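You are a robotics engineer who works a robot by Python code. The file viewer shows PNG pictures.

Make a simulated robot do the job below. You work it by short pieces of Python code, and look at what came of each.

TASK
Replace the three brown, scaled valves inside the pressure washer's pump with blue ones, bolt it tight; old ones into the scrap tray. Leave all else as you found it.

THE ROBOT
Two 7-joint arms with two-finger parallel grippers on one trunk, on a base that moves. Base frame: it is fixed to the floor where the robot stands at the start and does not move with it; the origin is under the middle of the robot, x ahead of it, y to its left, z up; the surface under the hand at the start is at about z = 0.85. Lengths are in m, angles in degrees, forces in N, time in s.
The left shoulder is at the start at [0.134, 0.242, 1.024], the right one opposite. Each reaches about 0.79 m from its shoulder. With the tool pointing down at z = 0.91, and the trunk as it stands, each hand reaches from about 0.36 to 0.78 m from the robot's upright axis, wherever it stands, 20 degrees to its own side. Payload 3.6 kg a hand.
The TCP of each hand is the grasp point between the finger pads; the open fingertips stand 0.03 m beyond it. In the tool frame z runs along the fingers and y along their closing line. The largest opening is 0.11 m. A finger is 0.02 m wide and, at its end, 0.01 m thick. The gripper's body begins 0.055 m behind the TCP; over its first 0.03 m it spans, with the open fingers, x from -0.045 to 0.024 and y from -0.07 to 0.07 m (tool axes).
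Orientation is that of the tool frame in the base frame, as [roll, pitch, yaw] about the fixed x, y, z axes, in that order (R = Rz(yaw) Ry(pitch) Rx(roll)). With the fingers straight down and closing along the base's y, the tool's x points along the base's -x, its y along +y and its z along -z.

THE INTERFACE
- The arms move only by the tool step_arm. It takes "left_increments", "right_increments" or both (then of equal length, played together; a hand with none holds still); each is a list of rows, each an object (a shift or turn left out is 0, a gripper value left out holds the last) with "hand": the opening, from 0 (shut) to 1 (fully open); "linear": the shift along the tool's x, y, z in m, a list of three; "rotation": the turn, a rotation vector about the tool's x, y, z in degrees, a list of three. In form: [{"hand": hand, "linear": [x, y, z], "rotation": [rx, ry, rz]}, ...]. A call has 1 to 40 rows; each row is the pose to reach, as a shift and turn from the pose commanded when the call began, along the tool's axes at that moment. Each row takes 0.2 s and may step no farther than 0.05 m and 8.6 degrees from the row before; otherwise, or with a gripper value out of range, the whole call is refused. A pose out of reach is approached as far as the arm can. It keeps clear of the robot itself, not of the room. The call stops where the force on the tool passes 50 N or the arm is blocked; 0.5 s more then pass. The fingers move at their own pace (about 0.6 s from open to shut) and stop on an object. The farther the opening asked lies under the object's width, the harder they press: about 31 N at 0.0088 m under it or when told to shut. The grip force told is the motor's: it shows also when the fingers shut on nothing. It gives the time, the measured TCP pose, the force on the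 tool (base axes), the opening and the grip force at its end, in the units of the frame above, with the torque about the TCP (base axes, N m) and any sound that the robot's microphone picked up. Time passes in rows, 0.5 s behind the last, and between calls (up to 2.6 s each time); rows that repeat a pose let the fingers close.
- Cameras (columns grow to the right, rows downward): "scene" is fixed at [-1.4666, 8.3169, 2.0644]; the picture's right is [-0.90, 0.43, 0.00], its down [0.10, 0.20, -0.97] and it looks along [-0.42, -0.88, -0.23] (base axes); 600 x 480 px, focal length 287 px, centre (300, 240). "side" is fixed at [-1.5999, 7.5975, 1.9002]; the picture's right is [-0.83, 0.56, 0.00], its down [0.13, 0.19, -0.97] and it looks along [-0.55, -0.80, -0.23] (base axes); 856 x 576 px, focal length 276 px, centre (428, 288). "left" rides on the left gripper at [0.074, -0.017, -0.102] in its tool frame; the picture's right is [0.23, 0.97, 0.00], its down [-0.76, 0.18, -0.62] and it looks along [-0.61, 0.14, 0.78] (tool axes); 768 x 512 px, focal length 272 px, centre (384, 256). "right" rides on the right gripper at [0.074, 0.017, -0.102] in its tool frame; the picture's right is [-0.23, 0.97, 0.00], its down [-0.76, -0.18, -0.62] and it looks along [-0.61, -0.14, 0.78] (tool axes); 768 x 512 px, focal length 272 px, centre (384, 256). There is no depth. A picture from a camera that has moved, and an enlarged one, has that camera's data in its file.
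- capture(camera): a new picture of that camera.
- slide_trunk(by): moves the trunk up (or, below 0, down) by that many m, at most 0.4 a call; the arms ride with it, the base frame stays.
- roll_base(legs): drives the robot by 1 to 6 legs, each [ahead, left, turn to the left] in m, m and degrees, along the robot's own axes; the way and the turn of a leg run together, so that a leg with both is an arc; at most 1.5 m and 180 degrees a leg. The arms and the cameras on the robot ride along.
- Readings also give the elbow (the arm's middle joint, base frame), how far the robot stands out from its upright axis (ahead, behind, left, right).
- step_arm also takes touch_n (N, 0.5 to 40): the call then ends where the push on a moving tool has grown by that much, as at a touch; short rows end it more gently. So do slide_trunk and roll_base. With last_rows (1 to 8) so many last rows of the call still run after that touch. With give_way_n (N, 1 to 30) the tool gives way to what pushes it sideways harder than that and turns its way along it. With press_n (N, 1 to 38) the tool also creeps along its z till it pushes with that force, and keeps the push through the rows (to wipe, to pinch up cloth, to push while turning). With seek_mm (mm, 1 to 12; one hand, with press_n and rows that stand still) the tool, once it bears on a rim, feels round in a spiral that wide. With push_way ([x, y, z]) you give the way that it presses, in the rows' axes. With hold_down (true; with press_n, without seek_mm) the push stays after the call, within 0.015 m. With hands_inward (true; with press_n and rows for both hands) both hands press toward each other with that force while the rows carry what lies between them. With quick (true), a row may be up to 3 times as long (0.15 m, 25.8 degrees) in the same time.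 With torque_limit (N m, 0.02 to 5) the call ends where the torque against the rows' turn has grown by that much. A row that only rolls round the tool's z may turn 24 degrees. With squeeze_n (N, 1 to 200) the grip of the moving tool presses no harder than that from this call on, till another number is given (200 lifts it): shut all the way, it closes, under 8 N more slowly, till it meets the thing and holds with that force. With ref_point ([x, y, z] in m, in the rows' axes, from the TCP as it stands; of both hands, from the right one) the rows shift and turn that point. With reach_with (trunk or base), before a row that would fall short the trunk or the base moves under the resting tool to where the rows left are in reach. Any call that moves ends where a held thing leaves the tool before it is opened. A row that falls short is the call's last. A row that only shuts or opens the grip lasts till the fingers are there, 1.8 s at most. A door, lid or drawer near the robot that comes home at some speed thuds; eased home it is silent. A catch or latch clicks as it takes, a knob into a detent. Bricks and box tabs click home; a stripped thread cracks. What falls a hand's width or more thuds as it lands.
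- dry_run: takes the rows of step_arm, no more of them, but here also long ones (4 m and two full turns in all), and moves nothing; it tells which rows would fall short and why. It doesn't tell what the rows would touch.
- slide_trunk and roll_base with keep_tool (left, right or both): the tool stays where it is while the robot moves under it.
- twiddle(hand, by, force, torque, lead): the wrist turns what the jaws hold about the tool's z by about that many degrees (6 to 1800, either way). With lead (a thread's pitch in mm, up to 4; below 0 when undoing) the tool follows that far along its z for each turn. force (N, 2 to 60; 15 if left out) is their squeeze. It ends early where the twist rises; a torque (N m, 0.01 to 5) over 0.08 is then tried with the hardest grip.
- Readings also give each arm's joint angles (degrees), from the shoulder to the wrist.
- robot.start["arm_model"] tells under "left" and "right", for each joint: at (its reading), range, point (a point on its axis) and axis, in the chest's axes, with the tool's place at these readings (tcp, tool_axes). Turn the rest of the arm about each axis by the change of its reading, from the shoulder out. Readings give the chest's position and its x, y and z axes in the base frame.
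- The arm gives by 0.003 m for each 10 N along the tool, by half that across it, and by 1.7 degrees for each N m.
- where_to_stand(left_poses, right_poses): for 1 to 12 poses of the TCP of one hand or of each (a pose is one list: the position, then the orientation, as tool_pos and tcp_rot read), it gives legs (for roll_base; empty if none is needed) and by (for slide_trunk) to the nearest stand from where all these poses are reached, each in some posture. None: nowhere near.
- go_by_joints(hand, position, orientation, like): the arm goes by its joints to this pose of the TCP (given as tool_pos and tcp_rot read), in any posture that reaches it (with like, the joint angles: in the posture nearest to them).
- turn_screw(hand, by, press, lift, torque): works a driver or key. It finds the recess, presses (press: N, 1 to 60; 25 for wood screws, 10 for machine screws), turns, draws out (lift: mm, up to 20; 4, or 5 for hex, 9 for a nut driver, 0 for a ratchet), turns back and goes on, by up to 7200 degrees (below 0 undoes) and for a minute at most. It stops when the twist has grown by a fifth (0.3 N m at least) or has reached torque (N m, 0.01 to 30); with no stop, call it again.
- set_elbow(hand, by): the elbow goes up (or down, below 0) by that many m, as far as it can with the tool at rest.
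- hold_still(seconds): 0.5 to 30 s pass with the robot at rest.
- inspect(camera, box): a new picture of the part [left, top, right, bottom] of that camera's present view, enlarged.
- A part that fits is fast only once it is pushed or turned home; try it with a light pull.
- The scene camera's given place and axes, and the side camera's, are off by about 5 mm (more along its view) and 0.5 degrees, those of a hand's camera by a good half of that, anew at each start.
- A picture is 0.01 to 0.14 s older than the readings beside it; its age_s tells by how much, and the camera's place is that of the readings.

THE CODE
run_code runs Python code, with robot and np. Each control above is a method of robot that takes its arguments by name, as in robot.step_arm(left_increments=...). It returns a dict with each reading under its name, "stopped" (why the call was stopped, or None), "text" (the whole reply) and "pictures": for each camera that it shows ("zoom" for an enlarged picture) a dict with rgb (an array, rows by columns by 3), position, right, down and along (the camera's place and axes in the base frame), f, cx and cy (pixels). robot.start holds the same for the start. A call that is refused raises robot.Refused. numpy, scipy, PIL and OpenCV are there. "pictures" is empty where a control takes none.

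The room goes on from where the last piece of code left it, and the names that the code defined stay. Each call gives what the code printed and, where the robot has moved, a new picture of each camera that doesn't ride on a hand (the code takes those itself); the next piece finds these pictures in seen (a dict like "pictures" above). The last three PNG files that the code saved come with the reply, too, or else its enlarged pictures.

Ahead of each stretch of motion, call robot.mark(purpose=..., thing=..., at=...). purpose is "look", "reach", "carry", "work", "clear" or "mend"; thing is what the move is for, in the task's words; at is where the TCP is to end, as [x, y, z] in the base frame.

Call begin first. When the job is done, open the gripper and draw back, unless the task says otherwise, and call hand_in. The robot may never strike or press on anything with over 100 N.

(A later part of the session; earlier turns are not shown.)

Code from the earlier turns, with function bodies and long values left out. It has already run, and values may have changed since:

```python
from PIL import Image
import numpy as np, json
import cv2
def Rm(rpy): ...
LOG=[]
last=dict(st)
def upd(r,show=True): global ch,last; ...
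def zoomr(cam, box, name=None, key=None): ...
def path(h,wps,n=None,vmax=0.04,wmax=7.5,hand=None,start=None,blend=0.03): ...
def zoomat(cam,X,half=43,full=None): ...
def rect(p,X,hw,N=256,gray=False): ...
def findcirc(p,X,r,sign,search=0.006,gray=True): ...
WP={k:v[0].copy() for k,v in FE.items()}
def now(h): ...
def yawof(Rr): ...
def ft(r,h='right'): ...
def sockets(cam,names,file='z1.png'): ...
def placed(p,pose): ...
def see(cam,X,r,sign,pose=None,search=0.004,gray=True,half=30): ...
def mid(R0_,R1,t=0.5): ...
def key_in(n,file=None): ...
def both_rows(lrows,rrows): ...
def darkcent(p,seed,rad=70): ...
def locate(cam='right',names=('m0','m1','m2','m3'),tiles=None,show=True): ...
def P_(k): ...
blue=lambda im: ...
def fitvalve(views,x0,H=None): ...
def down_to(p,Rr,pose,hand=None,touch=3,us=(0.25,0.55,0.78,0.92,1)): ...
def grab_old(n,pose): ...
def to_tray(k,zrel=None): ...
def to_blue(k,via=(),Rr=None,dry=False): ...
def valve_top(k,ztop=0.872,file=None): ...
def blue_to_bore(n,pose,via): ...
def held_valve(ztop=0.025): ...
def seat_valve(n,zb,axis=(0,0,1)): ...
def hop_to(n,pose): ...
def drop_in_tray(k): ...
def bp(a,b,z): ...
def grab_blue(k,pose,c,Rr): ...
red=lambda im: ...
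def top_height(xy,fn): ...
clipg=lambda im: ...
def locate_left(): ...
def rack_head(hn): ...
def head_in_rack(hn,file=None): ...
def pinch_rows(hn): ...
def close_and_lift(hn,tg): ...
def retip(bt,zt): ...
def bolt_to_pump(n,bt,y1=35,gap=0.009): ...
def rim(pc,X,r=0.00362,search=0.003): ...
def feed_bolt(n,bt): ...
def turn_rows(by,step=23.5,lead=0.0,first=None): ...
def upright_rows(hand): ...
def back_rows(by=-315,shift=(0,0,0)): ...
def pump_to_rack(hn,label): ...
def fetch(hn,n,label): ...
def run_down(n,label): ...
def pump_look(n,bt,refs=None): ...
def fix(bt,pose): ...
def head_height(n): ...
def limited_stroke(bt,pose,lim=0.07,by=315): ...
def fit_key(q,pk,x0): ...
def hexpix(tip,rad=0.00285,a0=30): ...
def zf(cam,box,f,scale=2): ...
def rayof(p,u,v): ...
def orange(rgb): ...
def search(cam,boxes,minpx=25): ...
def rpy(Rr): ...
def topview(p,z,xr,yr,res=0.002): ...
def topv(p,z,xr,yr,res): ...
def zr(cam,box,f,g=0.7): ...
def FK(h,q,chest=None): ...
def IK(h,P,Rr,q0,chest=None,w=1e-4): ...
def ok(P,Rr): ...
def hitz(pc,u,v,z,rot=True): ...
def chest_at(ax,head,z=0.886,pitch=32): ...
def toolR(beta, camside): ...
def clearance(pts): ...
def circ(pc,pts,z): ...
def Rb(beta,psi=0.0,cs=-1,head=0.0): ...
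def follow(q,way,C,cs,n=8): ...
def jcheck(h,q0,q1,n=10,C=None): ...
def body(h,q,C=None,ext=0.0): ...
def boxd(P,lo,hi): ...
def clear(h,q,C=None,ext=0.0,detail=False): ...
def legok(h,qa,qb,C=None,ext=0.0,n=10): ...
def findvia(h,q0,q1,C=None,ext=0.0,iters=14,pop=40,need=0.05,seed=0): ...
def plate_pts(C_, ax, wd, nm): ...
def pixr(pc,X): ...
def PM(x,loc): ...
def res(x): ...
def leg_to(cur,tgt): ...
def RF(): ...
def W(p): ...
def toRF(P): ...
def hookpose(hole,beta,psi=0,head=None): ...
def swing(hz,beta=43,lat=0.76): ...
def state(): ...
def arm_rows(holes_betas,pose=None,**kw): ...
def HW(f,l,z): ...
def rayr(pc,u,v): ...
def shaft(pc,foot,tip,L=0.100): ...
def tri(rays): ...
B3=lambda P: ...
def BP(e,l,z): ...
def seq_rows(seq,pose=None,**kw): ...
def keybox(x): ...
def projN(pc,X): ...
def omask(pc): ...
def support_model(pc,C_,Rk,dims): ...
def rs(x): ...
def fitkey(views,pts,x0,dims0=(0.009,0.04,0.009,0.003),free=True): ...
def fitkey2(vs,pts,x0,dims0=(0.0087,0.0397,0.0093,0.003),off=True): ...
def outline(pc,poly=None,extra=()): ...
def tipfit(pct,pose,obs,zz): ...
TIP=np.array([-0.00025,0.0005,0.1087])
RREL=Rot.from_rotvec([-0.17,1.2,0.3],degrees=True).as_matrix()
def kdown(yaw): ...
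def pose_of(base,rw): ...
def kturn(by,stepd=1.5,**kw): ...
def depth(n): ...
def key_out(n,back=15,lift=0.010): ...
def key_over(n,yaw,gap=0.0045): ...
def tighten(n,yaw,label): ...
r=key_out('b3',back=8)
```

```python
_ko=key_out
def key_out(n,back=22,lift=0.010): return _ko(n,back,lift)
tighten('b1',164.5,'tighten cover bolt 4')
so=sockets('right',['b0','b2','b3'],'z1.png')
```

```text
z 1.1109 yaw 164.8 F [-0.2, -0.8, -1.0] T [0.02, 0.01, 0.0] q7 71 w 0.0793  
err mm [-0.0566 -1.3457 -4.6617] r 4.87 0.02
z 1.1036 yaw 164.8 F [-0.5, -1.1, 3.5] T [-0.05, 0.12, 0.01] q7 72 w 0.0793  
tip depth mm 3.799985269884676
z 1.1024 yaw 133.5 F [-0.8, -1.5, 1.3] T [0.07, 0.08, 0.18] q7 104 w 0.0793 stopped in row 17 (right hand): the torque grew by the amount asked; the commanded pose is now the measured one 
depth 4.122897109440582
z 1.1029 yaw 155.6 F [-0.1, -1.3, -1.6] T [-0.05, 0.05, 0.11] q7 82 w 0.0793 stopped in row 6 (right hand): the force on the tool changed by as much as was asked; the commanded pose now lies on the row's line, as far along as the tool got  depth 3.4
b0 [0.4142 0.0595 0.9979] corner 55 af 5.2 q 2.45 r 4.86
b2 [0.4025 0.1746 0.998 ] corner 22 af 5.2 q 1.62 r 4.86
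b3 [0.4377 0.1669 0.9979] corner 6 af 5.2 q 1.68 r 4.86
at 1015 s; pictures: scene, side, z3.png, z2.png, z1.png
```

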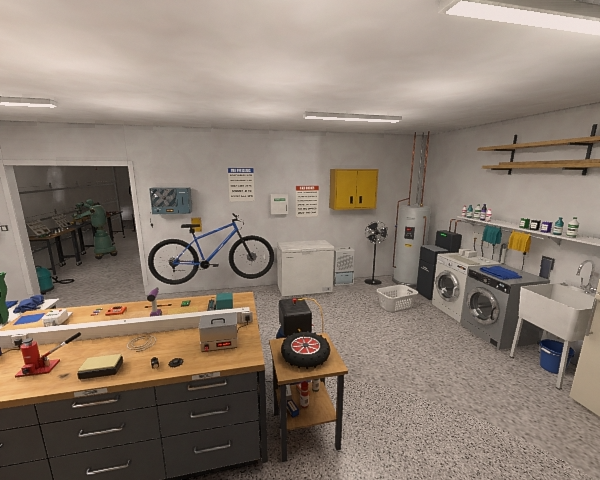

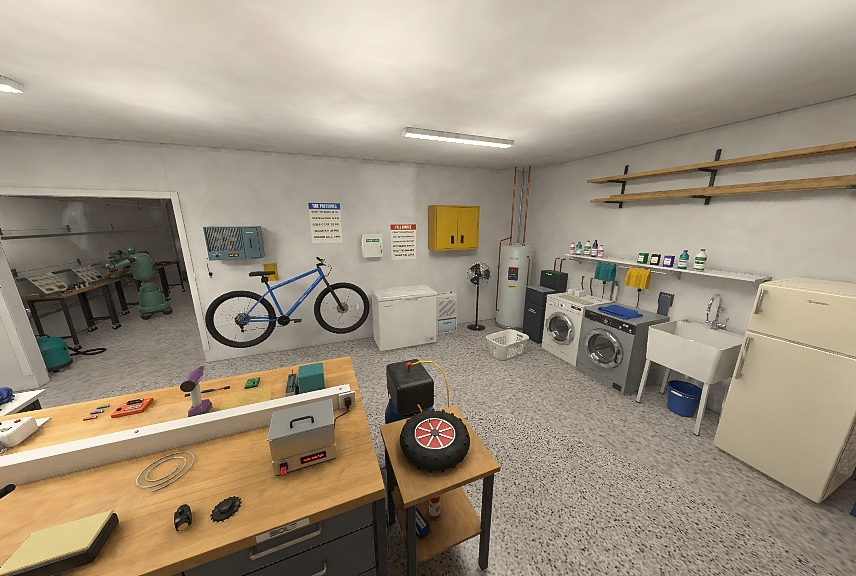

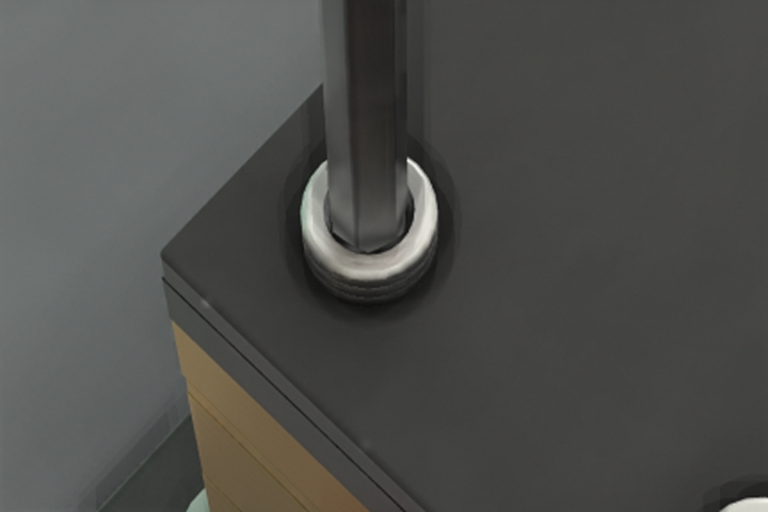

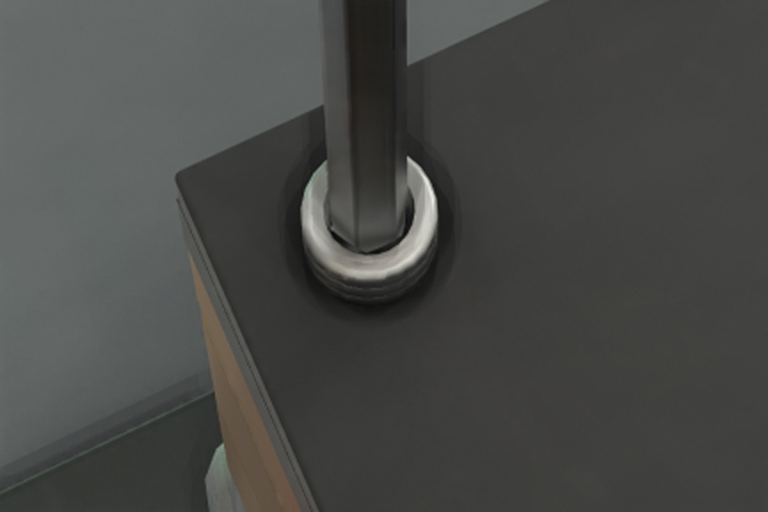

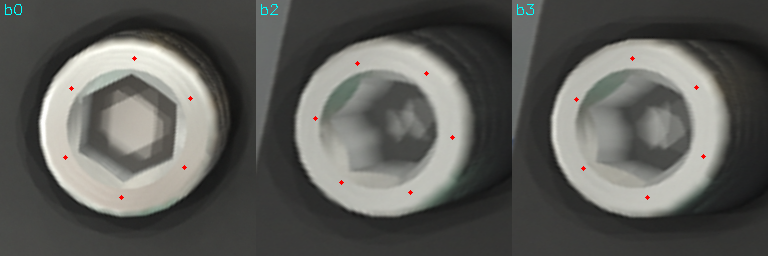

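```python
def sockview(n,f='z1.png'):
    pose=now('right'); p=zoomat('right',WP[n],half=14); pc=placed(p,pose)
    c,rr_,res,sc=findcirc(pc,WP[n],0.0049,1,0.003)
    im=rect(pc,c-[0,0,0.0003],0.0055,700); im=np.ascontiguousarray((255*(np.clip(im,0,255)/255.)**0.55).astype(np.uint8))
    for a in range(0,360,5):
        an=np.radians(a); q=lambda r_:(int(350-np.sin(an)*r_/0.0055*350),int(350-np.cos(an)*r_/0.0055*350))
        cv2.line(im,q(0.0035),q(0.0038 if a%10 else 0.004),(255,0,0),1)
        if a%30==0: cv2.putText(im,str(a),q(0.0044),0,0.45,(0,0,255),1)
    Image.fromarray(im).save(f); print('key corners at',(yawof(pose[1]@RREL)+30)%60)
sockview('b1'); print(last['text'])
```

```text
key corners at 5.319613356812397
clock: 1014.7
left_tool_pos: [0.4293, 0.4693, 1.0996]
left_tcp_rot: [90.1, 0.2, 55.1]
left_contact_force: [-0.5, -0.7, 0.3]
left_wrist_torque: [0.08, 0.03, -0.05]
left_grip_width: 0.0046
left_grip_force: 30.7
left_joint angles: [69.6, 111.5, -82.2, 131.0, 44.3, 29.9, -67.4]
left_elbow: [0.014, 0.6486, 1.214]
right_tool_pos: [0.3827, 0.0654, 1.1029]
right_tcp_rot: [179.9, 0.6, -24.4]
right_contact_force: [-0.1, -1.3, -1.6]
right_wrist_torque: [-0.05, 0.05, 0.11]
right_grip_width: 0.0793
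right_grip_force: 30.9
right_joint angles: [124.0, 21.7, -91.0, 113.4, -99.3, 107.0, 81.6]
right_elbow: [0.3611, -0.2248, 1.2885]
right joints allow a turn about the tool's z of: [90.0, -250.0]
trunk travel left (down, up): [-0.281, 0.482]
robot x, y, heading: [0.0071, 0.1102, -0.2]
stands out: [0.459, 0.328, 0.604, 0.384]
chest position: [0.0704, 0.1044, 1.1683]
chest axes: [[0.9862, 0.0008, -0.1658], [-0.0008, 1.0, -0.0001], [0.1658, 0.0002, 0.9862]]
stops so far: 1, the hardest at 69 N
stopped in row 6 (right hand): the force on the tool changed by as much as was asked; the commanded pose now lies on the row's line, as far along as the tool got
at 1015 s; pictures: z1.png
```

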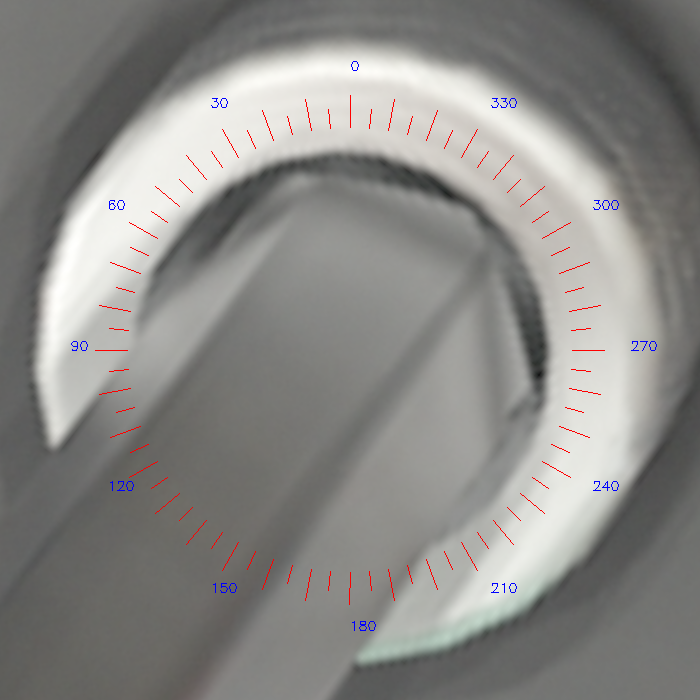

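```python
robot.mark(purpose='mend',thing='tighten cover bolt 4 again',at=now('right')[0].tolist())
r=kturn(32,2.0,torque_limit=0.2,press_n=10); print('depth',depth('b1')); sockview('b1','z1.png')
```

```text
z 1.1023 yaw 134.8 F [0.5, -2.1, 0.7] T [0.0, 0.07, 0.13] q7 102 w 0.0793 stopped in row 11 (right hand): the torque grew by the amount asked; the commanded pose is now the measured one 
depth 3.2989209204141723
key corners at 44.536089452695734
at 1020 s; pictures: scene, side, z1.png
```

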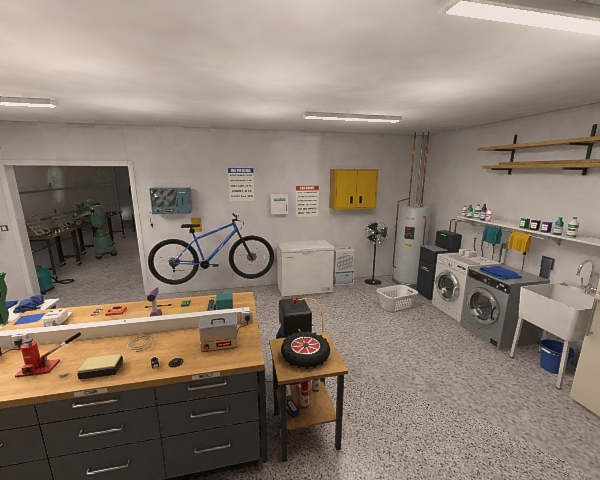

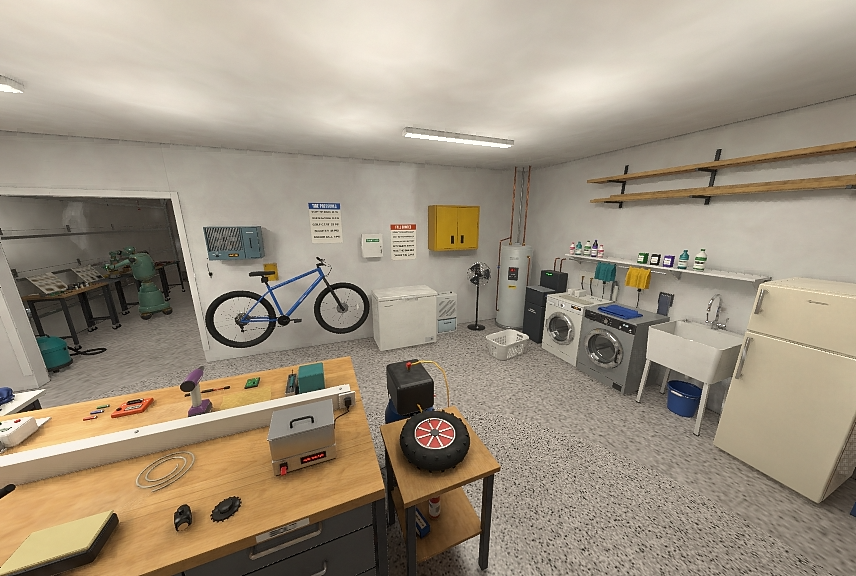

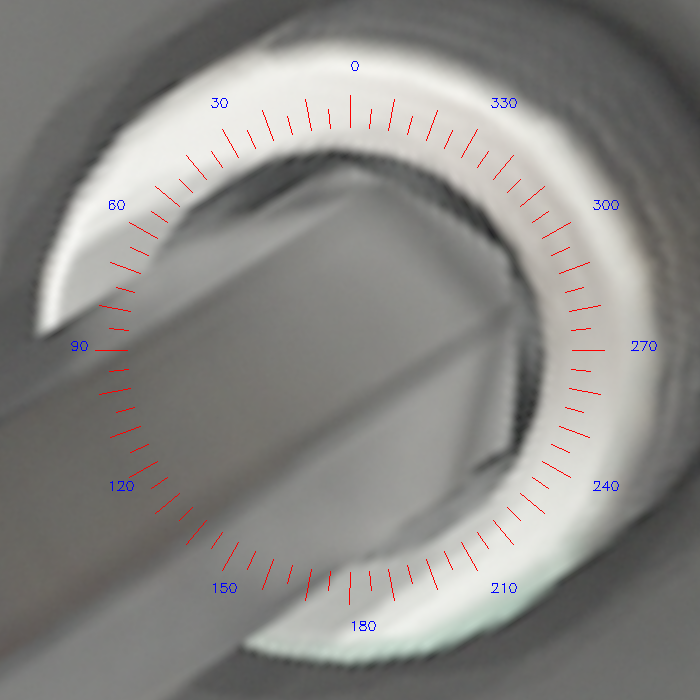

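```python
robot.mark(purpose='clear',thing='hex key out of cover bolt 4',at=(now('right')[0]+[0,0,0.01]).tolist())
r=kturn(-6,1.5); print('depth',depth('b1')); sockview('b1','z1.png')
```

```text
z 1.1029 yaw 140.9 F [-1.1, 0.5, -1.2] T [0.0, 0.05, 0.04] q7 96 w 0.0793  
depth 3.6266735519914217
key corners at 50.64222331175452
at 1021 s; pictures: scene, side, z1.png
```

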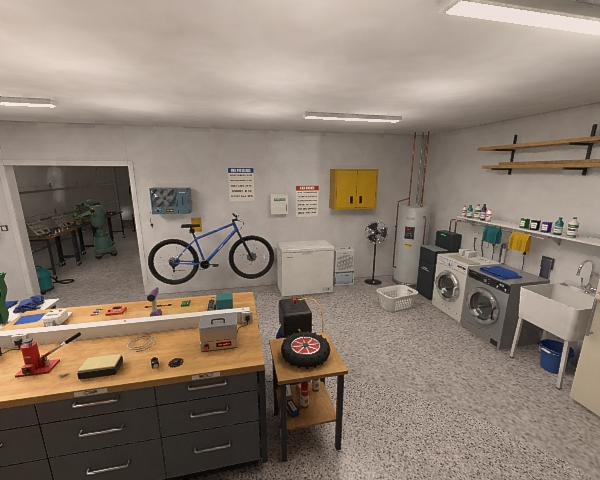

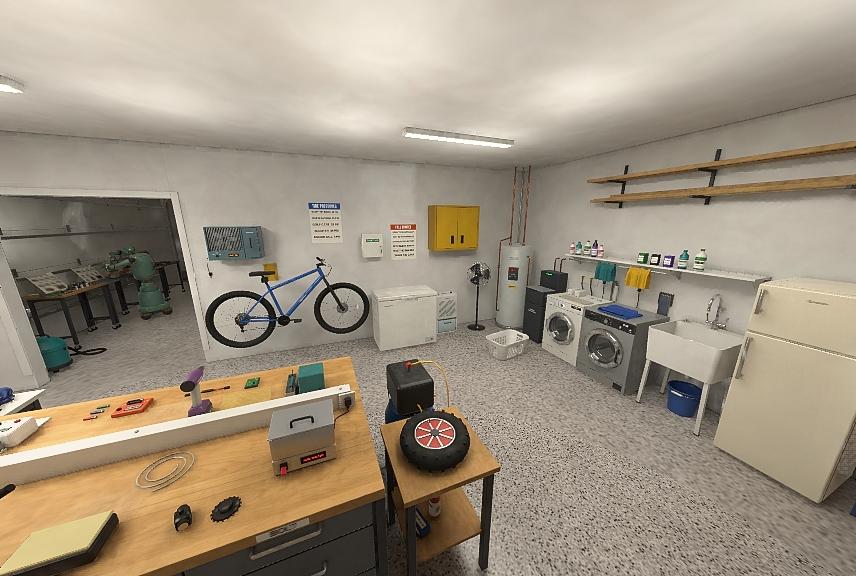

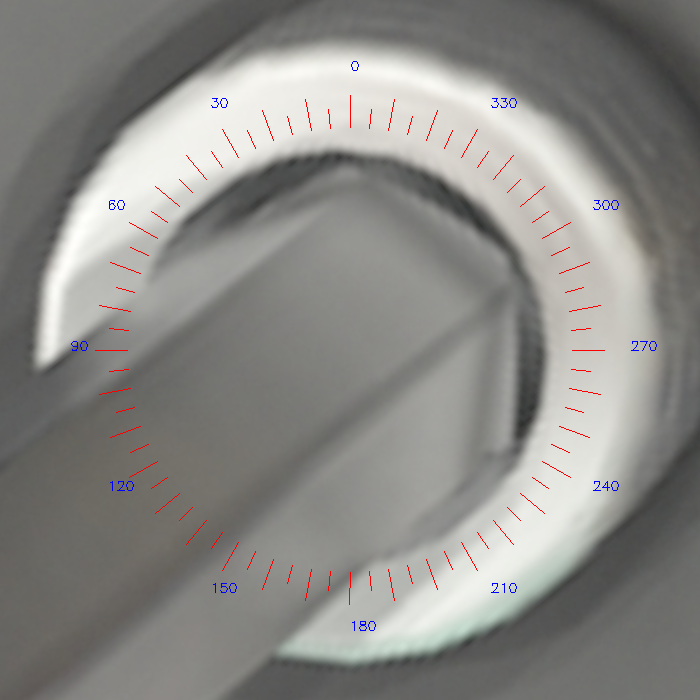

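```python
def key_out(n,back=15,lift=0.010,sd=1.5):
    ax=RREL[:,2]; k=int(np.ceil(back/sd)); rows=[{'rotation':(-ax*back*(i+1)/k).tolist()} for i in range(k)]
    rows+=[{'rotation':(-ax*back).tolist(),'linear':(-ax*z).tolist()} for z in (0.002,0.0045,0.0075,lift)]
    r=upd(robot.step_arm(right_increments=rows,ref_point=TIP.tolist(),touch_n=5),False); print(ft(r),'depth %.1f'%depth(n)); return r
r=key_out('b1',back=7); sockview('b1','z1.png'); zoomr('right',[347,330,419,378],'z2.png');
```

```text
z 1.1132 yaw 147.6 F [-0.5, -0.2, -0.7] T [-0.02, -0.03, -0.04] q7 89 w 0.0793   depth -6.0
key corners at 57.26240952731018
at 1023 s; pictures: scene, side, z1.png, z2.png
```

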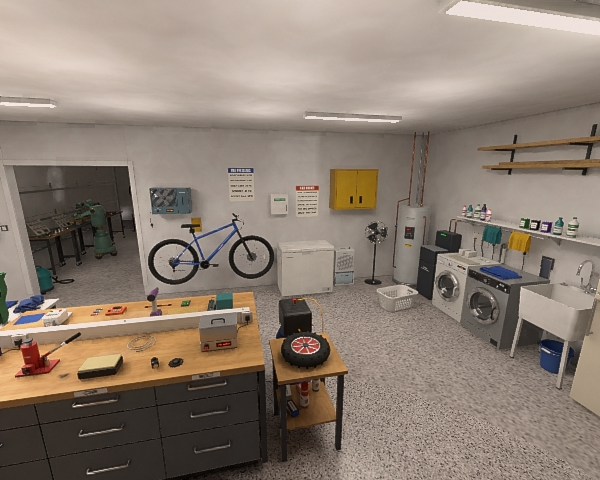

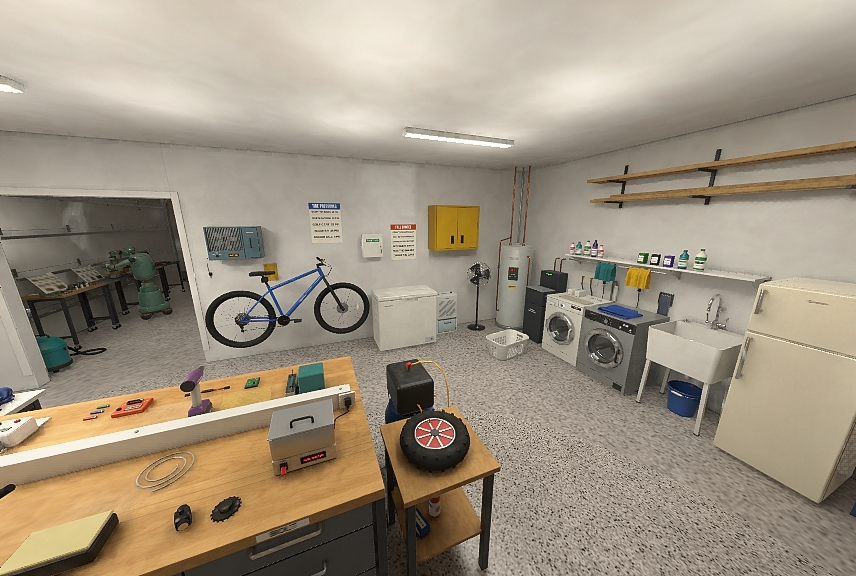

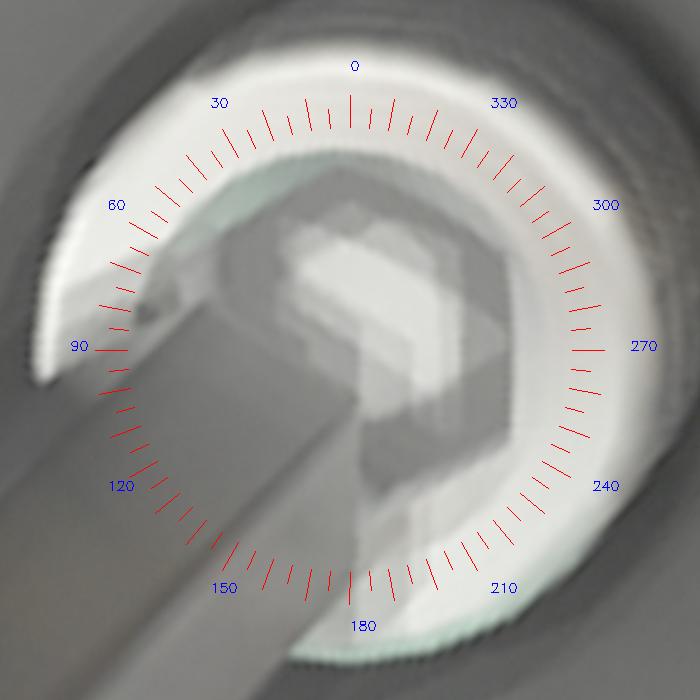

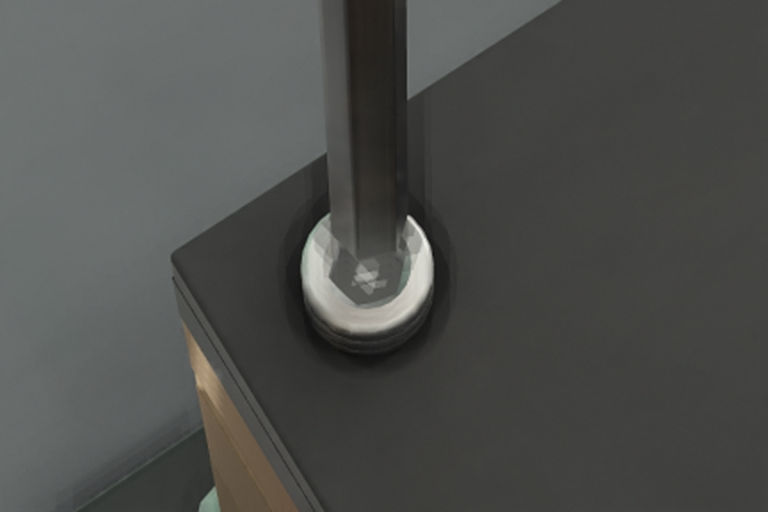

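```python
def tighten(n,yaw,label,lim=0.3):
    robot.mark(purpose='work',thing=label,at=(WP[n]+[0,0,0.1045]).tolist())
    r=key_over(n,yaw)
    if r.get('stopped'): return False
    d=key_in(n)
    if d<0.0025: zoomr('right',[347,330,419,378],'z2.png'); print('not in'); return False
    r=kturn(34,2.0,torque_limit=lim,press_n=10); print('depth',depth(n)); sockview(n,'z3.png')
    if 'torque grew' not in (r.get('stopped') or ''): print('no stop'); return False
    robot.mark(purpose='clear',thing='hex key out of the bolt',at=(now('right')[0]+[0,0,0.01]).tolist())
    r=kturn(-7.5,1.25); sockview(n,'z2.png'); return True
ok_=tighten('b2',172.5,'tighten cover bolt 2, second round')
```

```text
z 1.1108 yaw 172.7 F [0.0, -0.3, -1.5] T [0.03, 0.0, 0.01] q7 61 w 0.0793  
err mm [-0.9295  0.8169 -3.8897] r 4.89 0.03
z 1.1029 yaw 172.9 F [-0.6, -0.7, 5.6] T [0.04, 0.0, 0.0] q7 62 w 0.0793  
tip depth mm 3.429512384867661
z 1.1025 yaw 143.7 F [0.0, -0.5, -1.4] T [0.01, 0.08, 0.09] q7 91 w 0.0793 stopped in row 17 (right hand): the torque grew by the amount asked; the commanded pose is now the measured one 
depth 4.183863780198194
key corners at 53.40585766420605
z 1.1026 yaw 151.2 F [0.2, 0.4, 2.0] T [0.02, 0.02, 0.01] q7 84 w 0.0793  
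key corners at 0.9470665612635969
at 1033 s; pictures: scene, side, z3.png, z2.png
```

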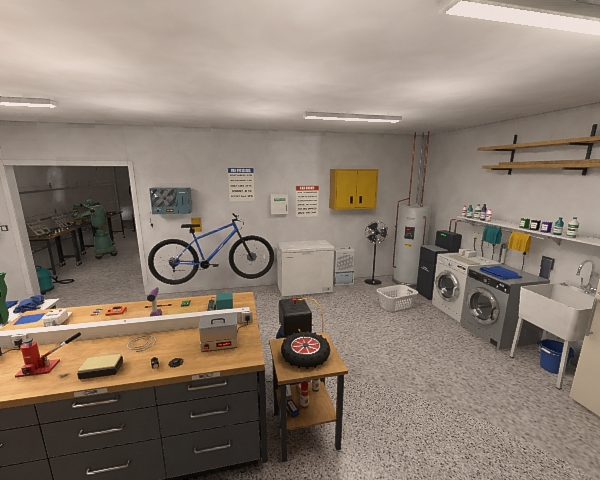

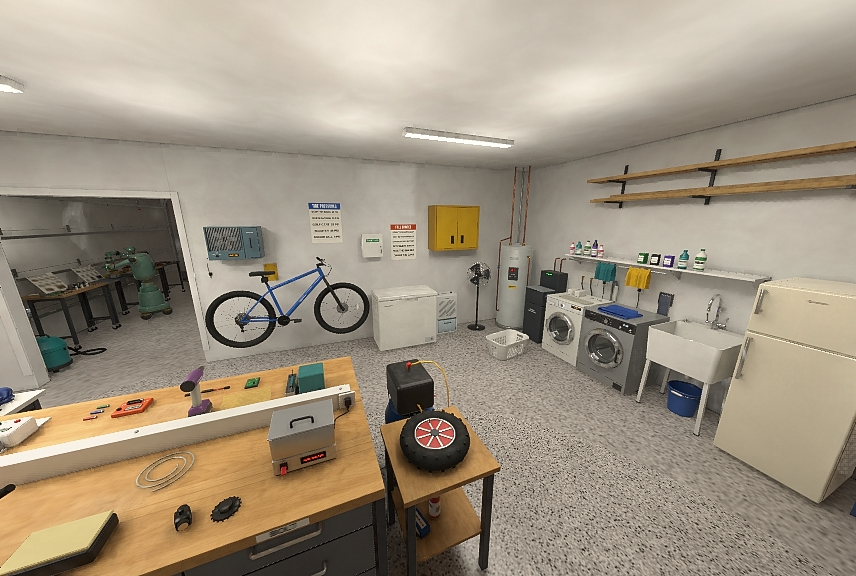

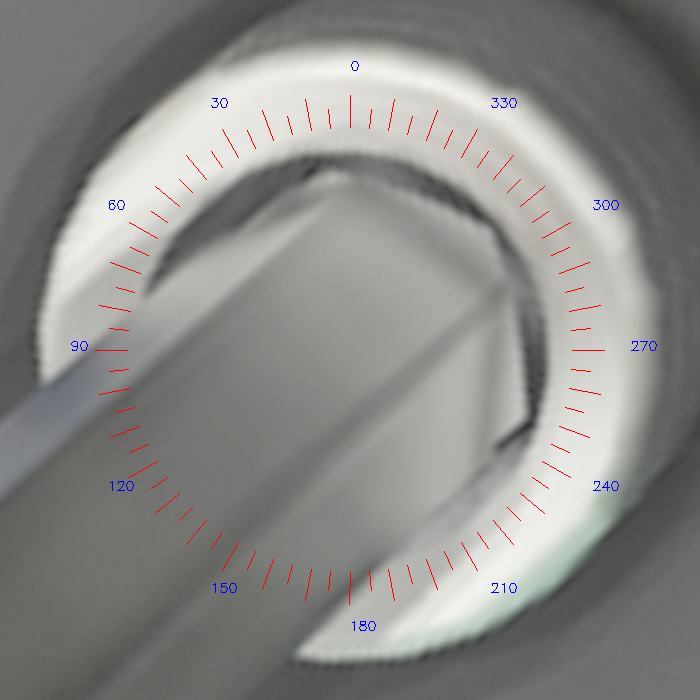

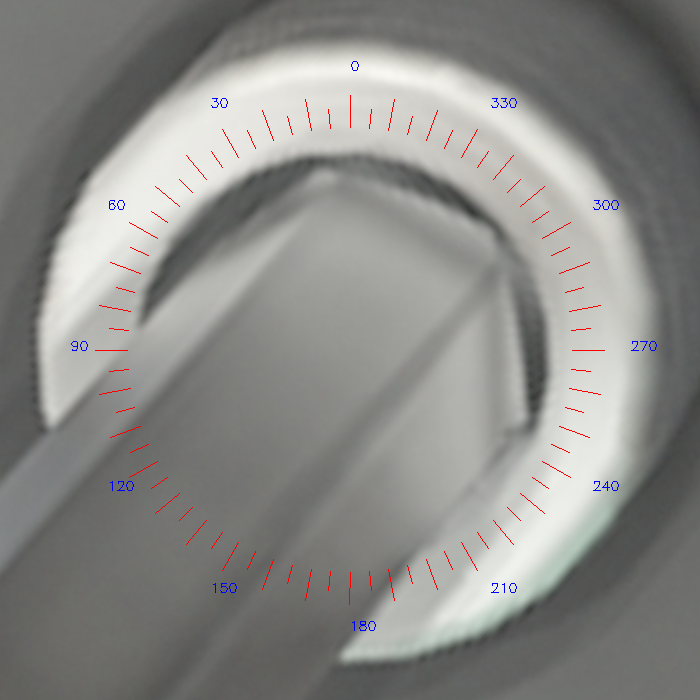

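```python
print(now('right'),now('left'))
print(WP)
```

```text
(array([0.4068, 0.1718, 1.1027]), array([[ 0.8764, -0.4811, -0.0208],
       [-0.4808, -0.8767,  0.0175],
       [-0.0266, -0.0054, -0.9996]])) (array([0.429 , 0.4691, 1.099 ]), array([[ 0.5721,  0.0028,  0.8202],
       [ 0.8202,  0.0013, -0.5721],
       [-0.0027,  1.    , -0.0016]]))
{'b0': array([0.4153, 0.0582, 0.9979]), 'b1': array([0.3802, 0.0659, 0.9979]), 'b2': array([0.4036, 0.1731, 0.998 ]), 'b3': array([0.4387, 0.1654, 0.9979]), 'h0': array([ 0.4943, -0.1278,  0.8851]), 'h1': array([ 0.4854, -0.1687,  0.8851]), 'h2': array([ 0.4764, -0.2097,  0.8851]), 'h3': array([ 0.4675, -0.2508,  0.8851]), 'rc1': array([ 0.4658, -0.3515,  0.8851]), 'rc2': array([ 0.4269, -0.343 ,  0.8851]), 'kh': array([ 0.454 , -0.3133,  0.885 ]), 'c0': array([0.4237, 0.0454, 0.9915]), 'c1': array([0.3671, 0.0576, 0.9914]), 'c2': array([0.3952, 0.1861, 0.9915]), 'c3': array([0.4513, 0.1739, 0.9915]), 'rc3': array([ 0.5192, -0.1073,  0.8851]), 'rc4': array([ 0.4803, -0.099 ,  0.8851]), 'rs': array([ 0.4981, -0.1101,  0.8856]), 's1': array([0.3484, 0.0433, 0.8588]), 's0': array([0.4343, 0.0245, 0.8588]), 'm0': array([0.4153, 0.0582, 0.9781]), 'm1': array([0.3802, 0.0659, 0.9781]), 'm2': array([0.4036, 0.1731, 0.9781]), 'm3': array([0.4387, 0.1654, 0.9781]), 'v0': array([0.3889, 0.0875, 0.9781]), 'v1': array([0.3957, 0.1187, 0.9781]), 'v2': array([0.4025, 0.15  , 0.9781])}
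at 1033 s; pictures: none, as the robot has not moved
```

```python
print(depth('b2'))
```

```text
3.944496833971578
at 1033 s; pictures: none, as the robot has not moved
```

```python
robot.mark(purpose='clear',thing='hex key out of the bolt',at=(now('right')[0]+[0,0,0.01]).tolist())
r=key_out('b2',back=7)
print(r.get('stopped'))
zoomr('right',[347,330,419,378],'z1.png')
sockets('right',['b2','b3'],'z2.png')
```

```text
z 1.1130 yaw 158.0 F [-0.2, -0.7, -0.3] T [0.01, -0.03, 0.01] q7 76 w 0.0793   depth -6.5
None
b2 [0.4027 0.1741 0.998 ] corner 55 af 5.6 q 1.57 r 4.85
b3 [0.4378 0.1665 0.9979] corner 8 af 5.1 q 2.51 r 4.85
at 1036 s; pictures: scene, side, z1.png, z2.png
```

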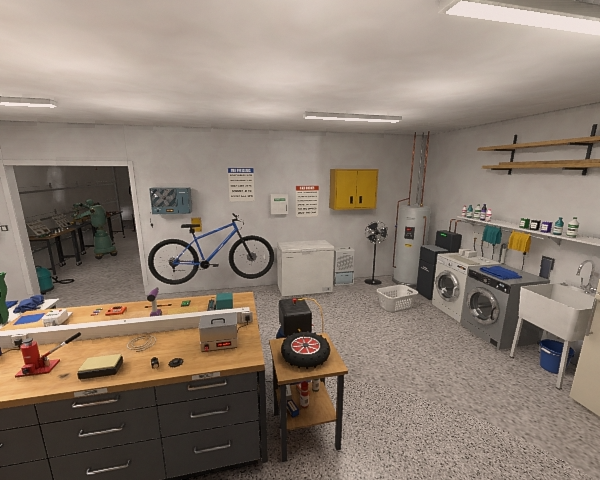

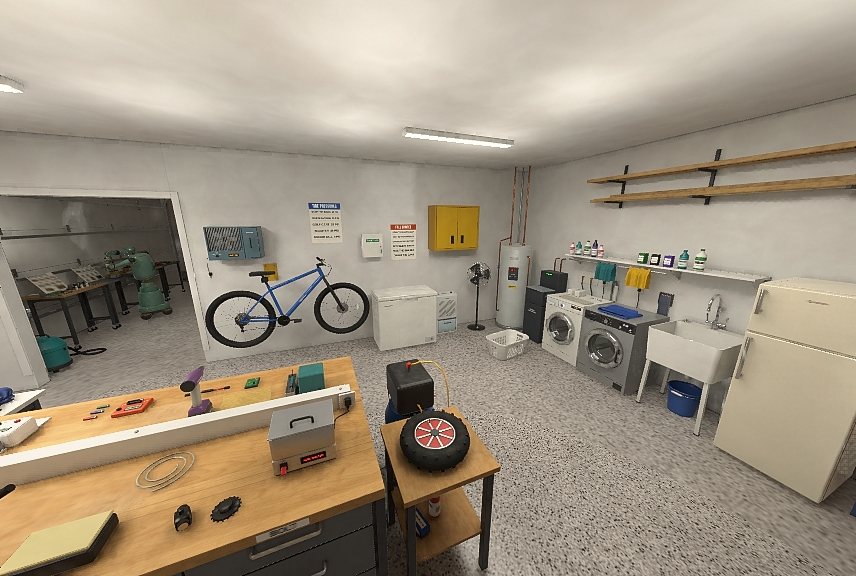

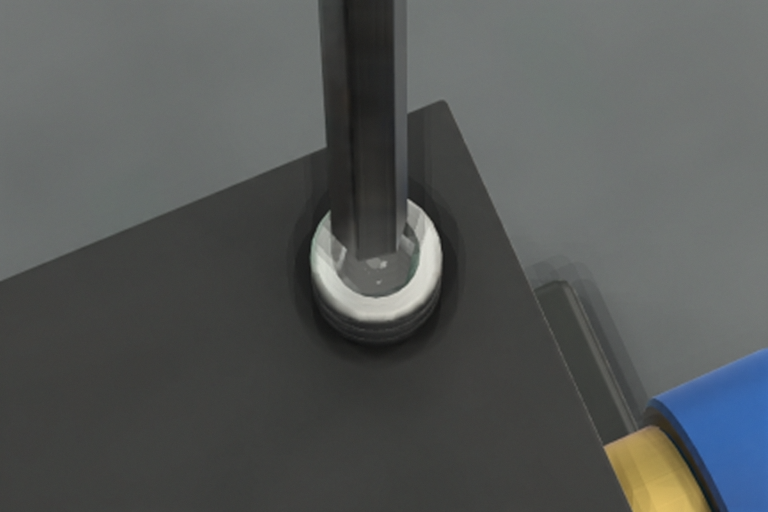

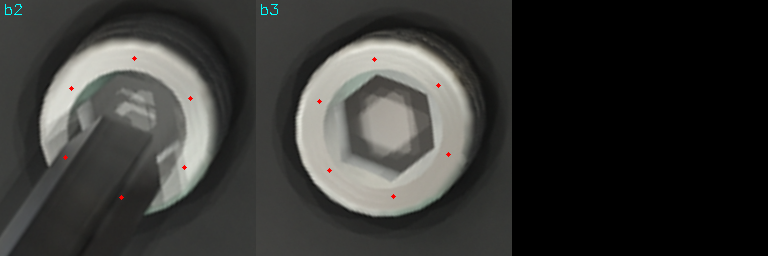

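```python
ok=tighten('b3',157,'fourth cover bolt, second round')
print(ok)
```

```text
z 1.1098 yaw 157.1 F [0.1, 0.1, 0.5] T [-0.02, 0.02, 0.0] q7 70 w 0.0793  
err mm [ 0.1983 -0.8024 -2.9944] r 4.88 0.02
z 1.1035 yaw 157.1 F [0.7, -0.4, 2.5] T [0.04, -0.05, 0.01] q7 71 w 0.0793  
tip depth mm 3.200523167171343
z 1.1032 yaw 129.2 F [-1.5, -0.6, 0.6] T [0.04, 0.02, 0.08] q7 99 w 0.0793 stopped in row 16 (right hand): the torque grew by the amount asked; the commanded pose is now the measured one 
depth 3.652988174282834
key corners at 39.022909152745086
z 1.1033 yaw 136.7 F [-0.5, -0.2, 1.5] T [-0.01, 0.06, -0.02] q7 91 w 0.0793  
key corners at 46.400182866516445
True
at 1046 s; pictures: scene, side, z3.png, z2.png
```

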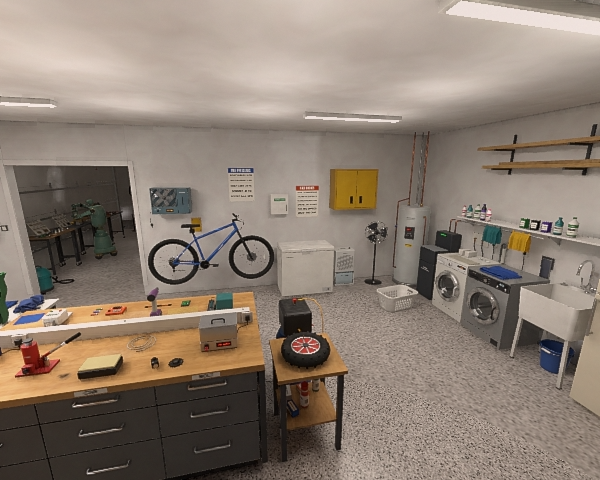

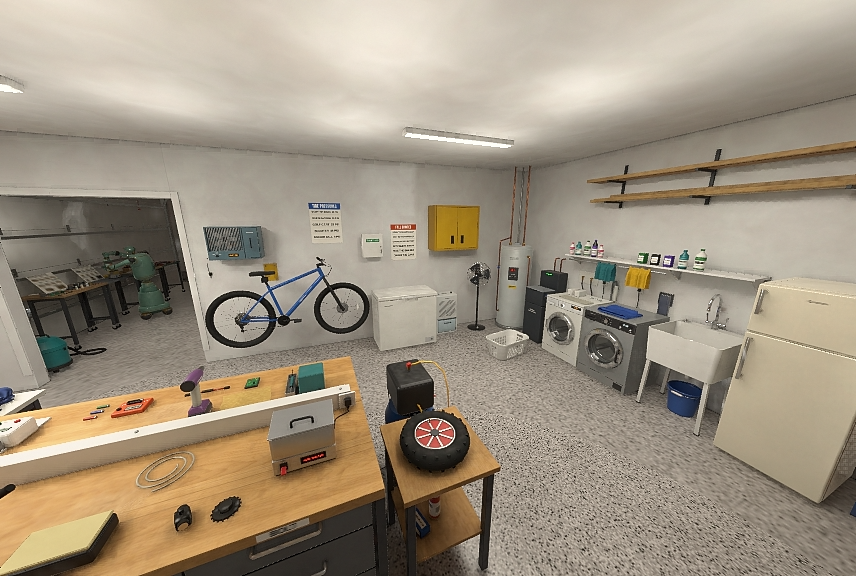

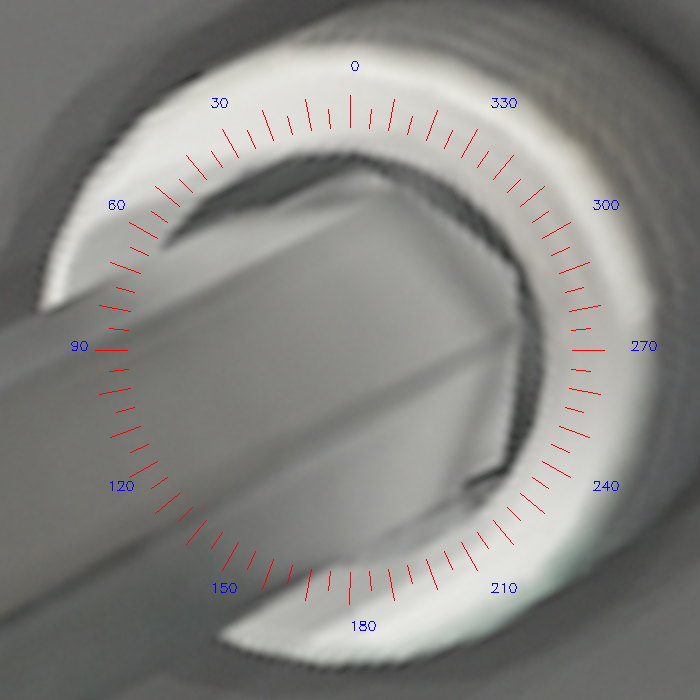

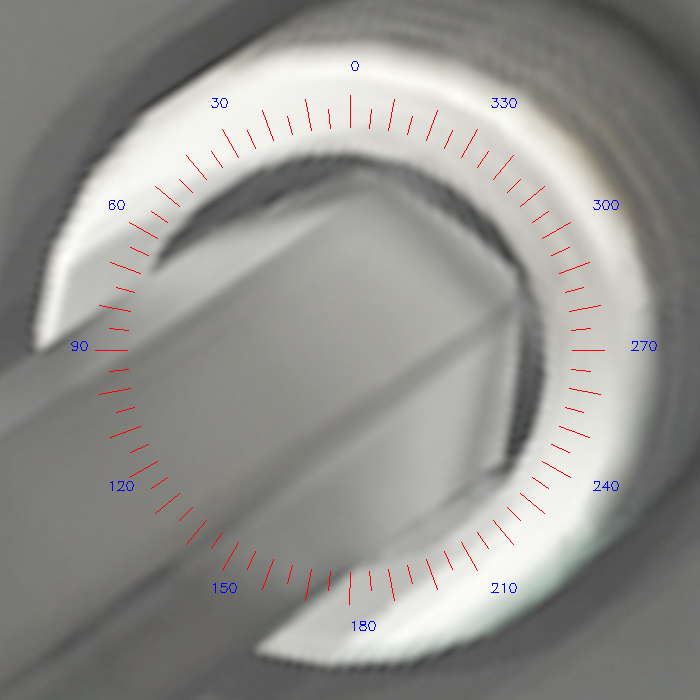

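```python
r=key_out('b3',back=7)
print(r.get('stopped'))
zoomr('right',[347,330,419,378],'z1.png')
sockets('right',['b2','b3','b0','b1'],'z2.png')
for i,l in enumerate(LOG):
    t=l.get('text','')
    if 'twist' in t or 'N m' in t.split('\n')[0] or 'recess' in t:
        print(i,l.get('time'),[x for x in t.split('\n') if 'twist' in x or 'recess' in x or 'turned' in x][:2])
```

```text
z 1.1121 yaw 143.5 F [0.9, 0.0, -0.5] T [0.02, -0.05, 0.01] q7 84 w 0.0793   depth -5.0
None
b2 [0.4033 0.1745 0.998 ] corner 12 af 5.1 q 1.74 r 4.82
b3 [0.4382 0.167  0.9979] corner 18 af 5.6 q 1.80 r 4.84
b0 [0.415  0.0603 0.9979] corner 56 af 5.1 q 2.30 r 4.80
b1 [0.3801 0.0679 0.9979] corner 0 af 5.2 q 2.20 r 4.80
7 None ['turned: 0.0', 'stopped: the bit has found no recess']
at 1048 s; pictures: scene, side, z1.png, z2.png
```

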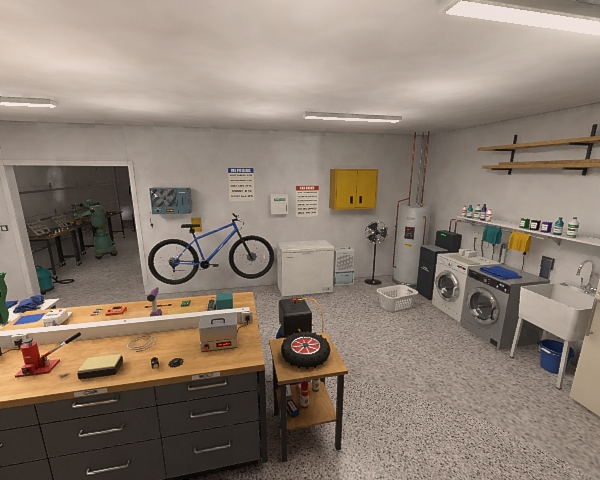

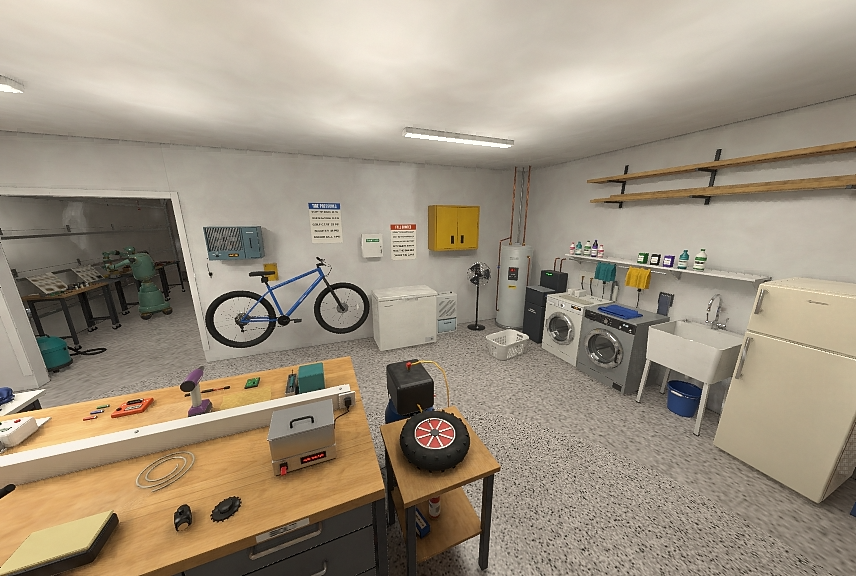

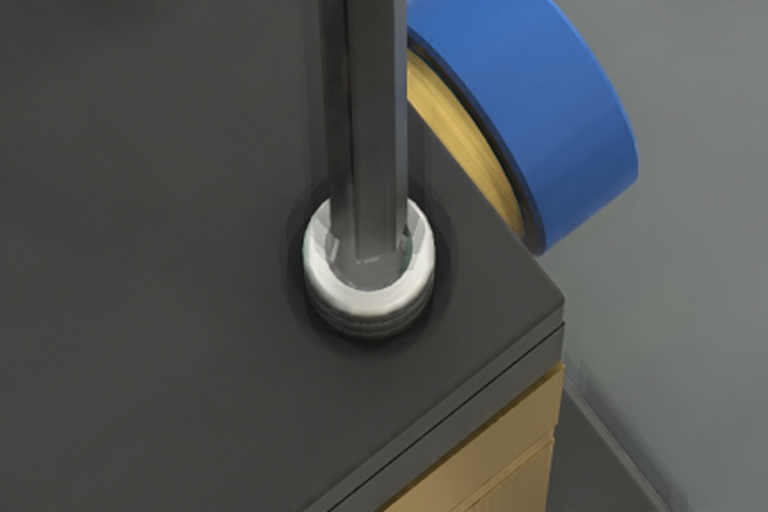

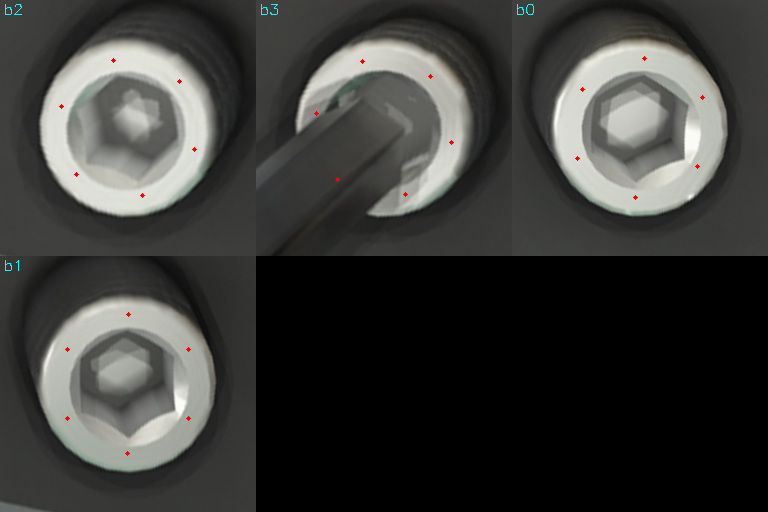

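```python
print(len(LOG)); print(LOG[5].keys())
for i,l in enumerate(LOG):
    if 'right_wrist_torque' in l:
        T=l['right_wrist_torque']; st=l.get('stopped') or ''
        if abs(T[2])>0.1 or 'torque' in st or 'twist' in st or i<30:
            print(i,l.get('t',l.get('time_s')),np.round(l['right_tool_pos'],3),round(yawof(Rm(l['right_tcp_rot'])),1),T,round(l['right_grip_width'],4),st[:70],l.get('turned',''))
```

```text
296
dict_keys(['stopped', 'text', 'clock', 'left_tool_pos', 'left_tcp_rot', 'left_contact_force', 'left_wrist_torque', 'left_grip_width', 'left_grip_force', 'left_joint angles', 'left_elbow', 'right_tool_pos', 'right_tcp_rot', 'right_contact_force', 'right_wrist_torque', 'right_grip_width', 'right_grip_force', 'right_joint angles', 'right_elbow', "right joints allow a turn about the tool's z of", 'trunk travel left (down, up)', 'robot x, y, heading', 'stands out', 'chest position', 'chest axes'])
0 None [ 0.405 -0.078  1.118] 0.1 [0.0, -0.01, -0.01] 0.1101  
1 None [ 0.403 -0.078  1.119] 0.1 [0.0, -0.02, 0.04] 0.1101  
2 None [ 0.451 -0.307  1.045] -102.7 [-0.01, 0.03, 0.0] 0.0553  
3 None [ 0.457 -0.312  0.959] 167.6 [0.0, 0.03, 0.0] 0.1096  
4 None [ 0.457 -0.314  0.96 ] 167.5 [0.11, -0.01, -0.06] 0.0793  
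5 None [0.415 0.058 1.121] 167.5 [0.0, 0.01, 0.01] 0.0793  
6 None [0.417 0.06  1.113] 168.0 [0.02, 0.0, 0.0] 0.0793  
7 None [0.419 0.059 1.104] 175.7 [-0.05, 0.02, 0.07] 0.0793 the bit has found no recess 0.0
8 None [0.415 0.059 1.104] 178.9 [-0.11, -0.03, 0.0] 0.0793  
9 None [0.415 0.059 1.103] -178.9 [-0.03, -0.06, 0.01] 0.0793  
10 None [0.414 0.059 1.103] -176.4 [-0.06, -0.03, 0.02] 0.0793  
11 None [0.414 0.059 1.103] -173.7 [-0.07, -0.1, 0.04] 0.0793  
12 None [0.415 0.06  1.103] -171.0 [-0.12, -0.05, -0.01] 0.0793  
13 None [0.415 0.06  1.103] -168.8 [-0.2, -0.12, -0.01] 0.0793  
14 None [0.414 0.06  1.103] -166.3 [-0.14, -0.09, 0.03] 0.0793  
15 None [0.415 0.057 1.103] -163.9 [-0.05, -0.04, -0.01] 0.0793  
16 None [0.415 0.057 1.103] -161.5 [-0.08, -0.08, 0.02] 0.0793  
17 None [0.414 0.06  1.103] -159.3 [-0.12, -0.02, -0.09] 0.0793  
18 None [0.414 0.059 1.104] -156.7 [-0.03, -0.01, -0.14] 0.0793  
19 None [0.414 0.059 1.104] -154.3 [-0.08, -0.06, -0.15] 0.0793  
20 None [0.414 0.059 1.104] -151.6 [-0.03, -0.05, -0.14] 0.0793  
21 None [0.414 0.058 1.103] -121.2 [-0.02, -0.1, 0.01] 0.0793  
22 None [0.378 0.066 1.111] -162.5 [0.01, -0.01, 0.05] 0.0793  
23 None [0.381 0.068 1.108] -162.4 [-0.03, 0.01, -0.01] 0.0793 stopped in row 6 (right hand): the force on the tool changed by as muc 
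24 None [0.381 0.064 1.104] -163.0 [0.13, -0.09, 0.03] 0.0793  
25 None [0.378 0.067 1.104] -155.3 [0.22, -0.16, -0.05] 0.0793  
26 None [0.379 0.067 1.104] -152.4 [0.04, -0.11, -0.04] 0.0793  
27 None [0.378 0.066 1.104] -149.7 [0.16, -0.19, -0.05] 0.0793  
28 None [0.378 0.066 1.104] -146.9 [0.09, -0.2, -0.1] 0.0793  
29 None [0.38  0.066 1.103] -143.7 [0.15, -0.28, -0.06] 0.0793  
168 None [0.415 0.058 1.023] -117.1 [-0.06, -0.01, -0.02] 0.0087 stopped in row 11 (right hand): the torque grew by the amount asked; t 
184 None [0.404 0.173 1.022] -98.3 [-0.02, -0.03, -0.01] 0.0088 stopped in row 10 (right hand): the torque grew by the amount asked; t 
200 None [0.38  0.064 1.022] -113.8 [0.01, -0.03, -0.02] 0.0087 stopped in row 11 (right hand): the torque grew by the amount asked; t 
217 None [0.439 0.166 1.023] -116.3 [0.03, -0.05, -0.04] 0.0091 stopped in row 11 (right hand): the torque grew by the amount asked; t 
227 None [0.416 0.056 1.101] 137.3 [0.01, 0.14, 0.2] 0.0795  
228 None [0.417 0.057 1.103] 120.3 [-0.09, -0.07, 0.11] 0.0795 stopped in row 13 (right hand): the torque grew by the amount asked; t 
272 None [0.406 0.173 1.103] 152.2 [0.03, 0.04, 0.13] 0.0793 stopped in row 15 (right hand): the torque grew by the amount asked; t 
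276 None [0.441 0.165 1.103] 133.5 [0.06, 0.08, 0.14] 0.0793 stopped in row 16 (right hand): the torque grew by the amount asked; t 
281 None [0.381 0.065 1.102] 133.5 [0.07, 0.08, 0.18] 0.0793 stopped in row 17 (right hand): the torque grew by the amount asked; t 
282 None [0.383 0.065 1.103] 155.6 [-0.05, 0.05, 0.11] 0.0793 stopped in row 6 (right hand): the force on the tool changed by as muc 
283 None [0.382 0.064 1.102] 134.8 [0.0, 0.07, 0.13] 0.0793 stopped in row 11 (right hand): the torque grew by the amount asked; t 
288 None [0.408 0.171 1.102] 143.7 [0.01, 0.08, 0.09] 0.0793 stopped in row 17 (right hand): the torque grew by the amount asked; t 
293 None [0.441 0.163 1.103] 129.2 [0.04, 0.02, 0.08] 0.0793 stopped in row 16 (right hand): the torque grew by the amount asked; t
at 1048 s; pictures: none, as the robot has not moved
```

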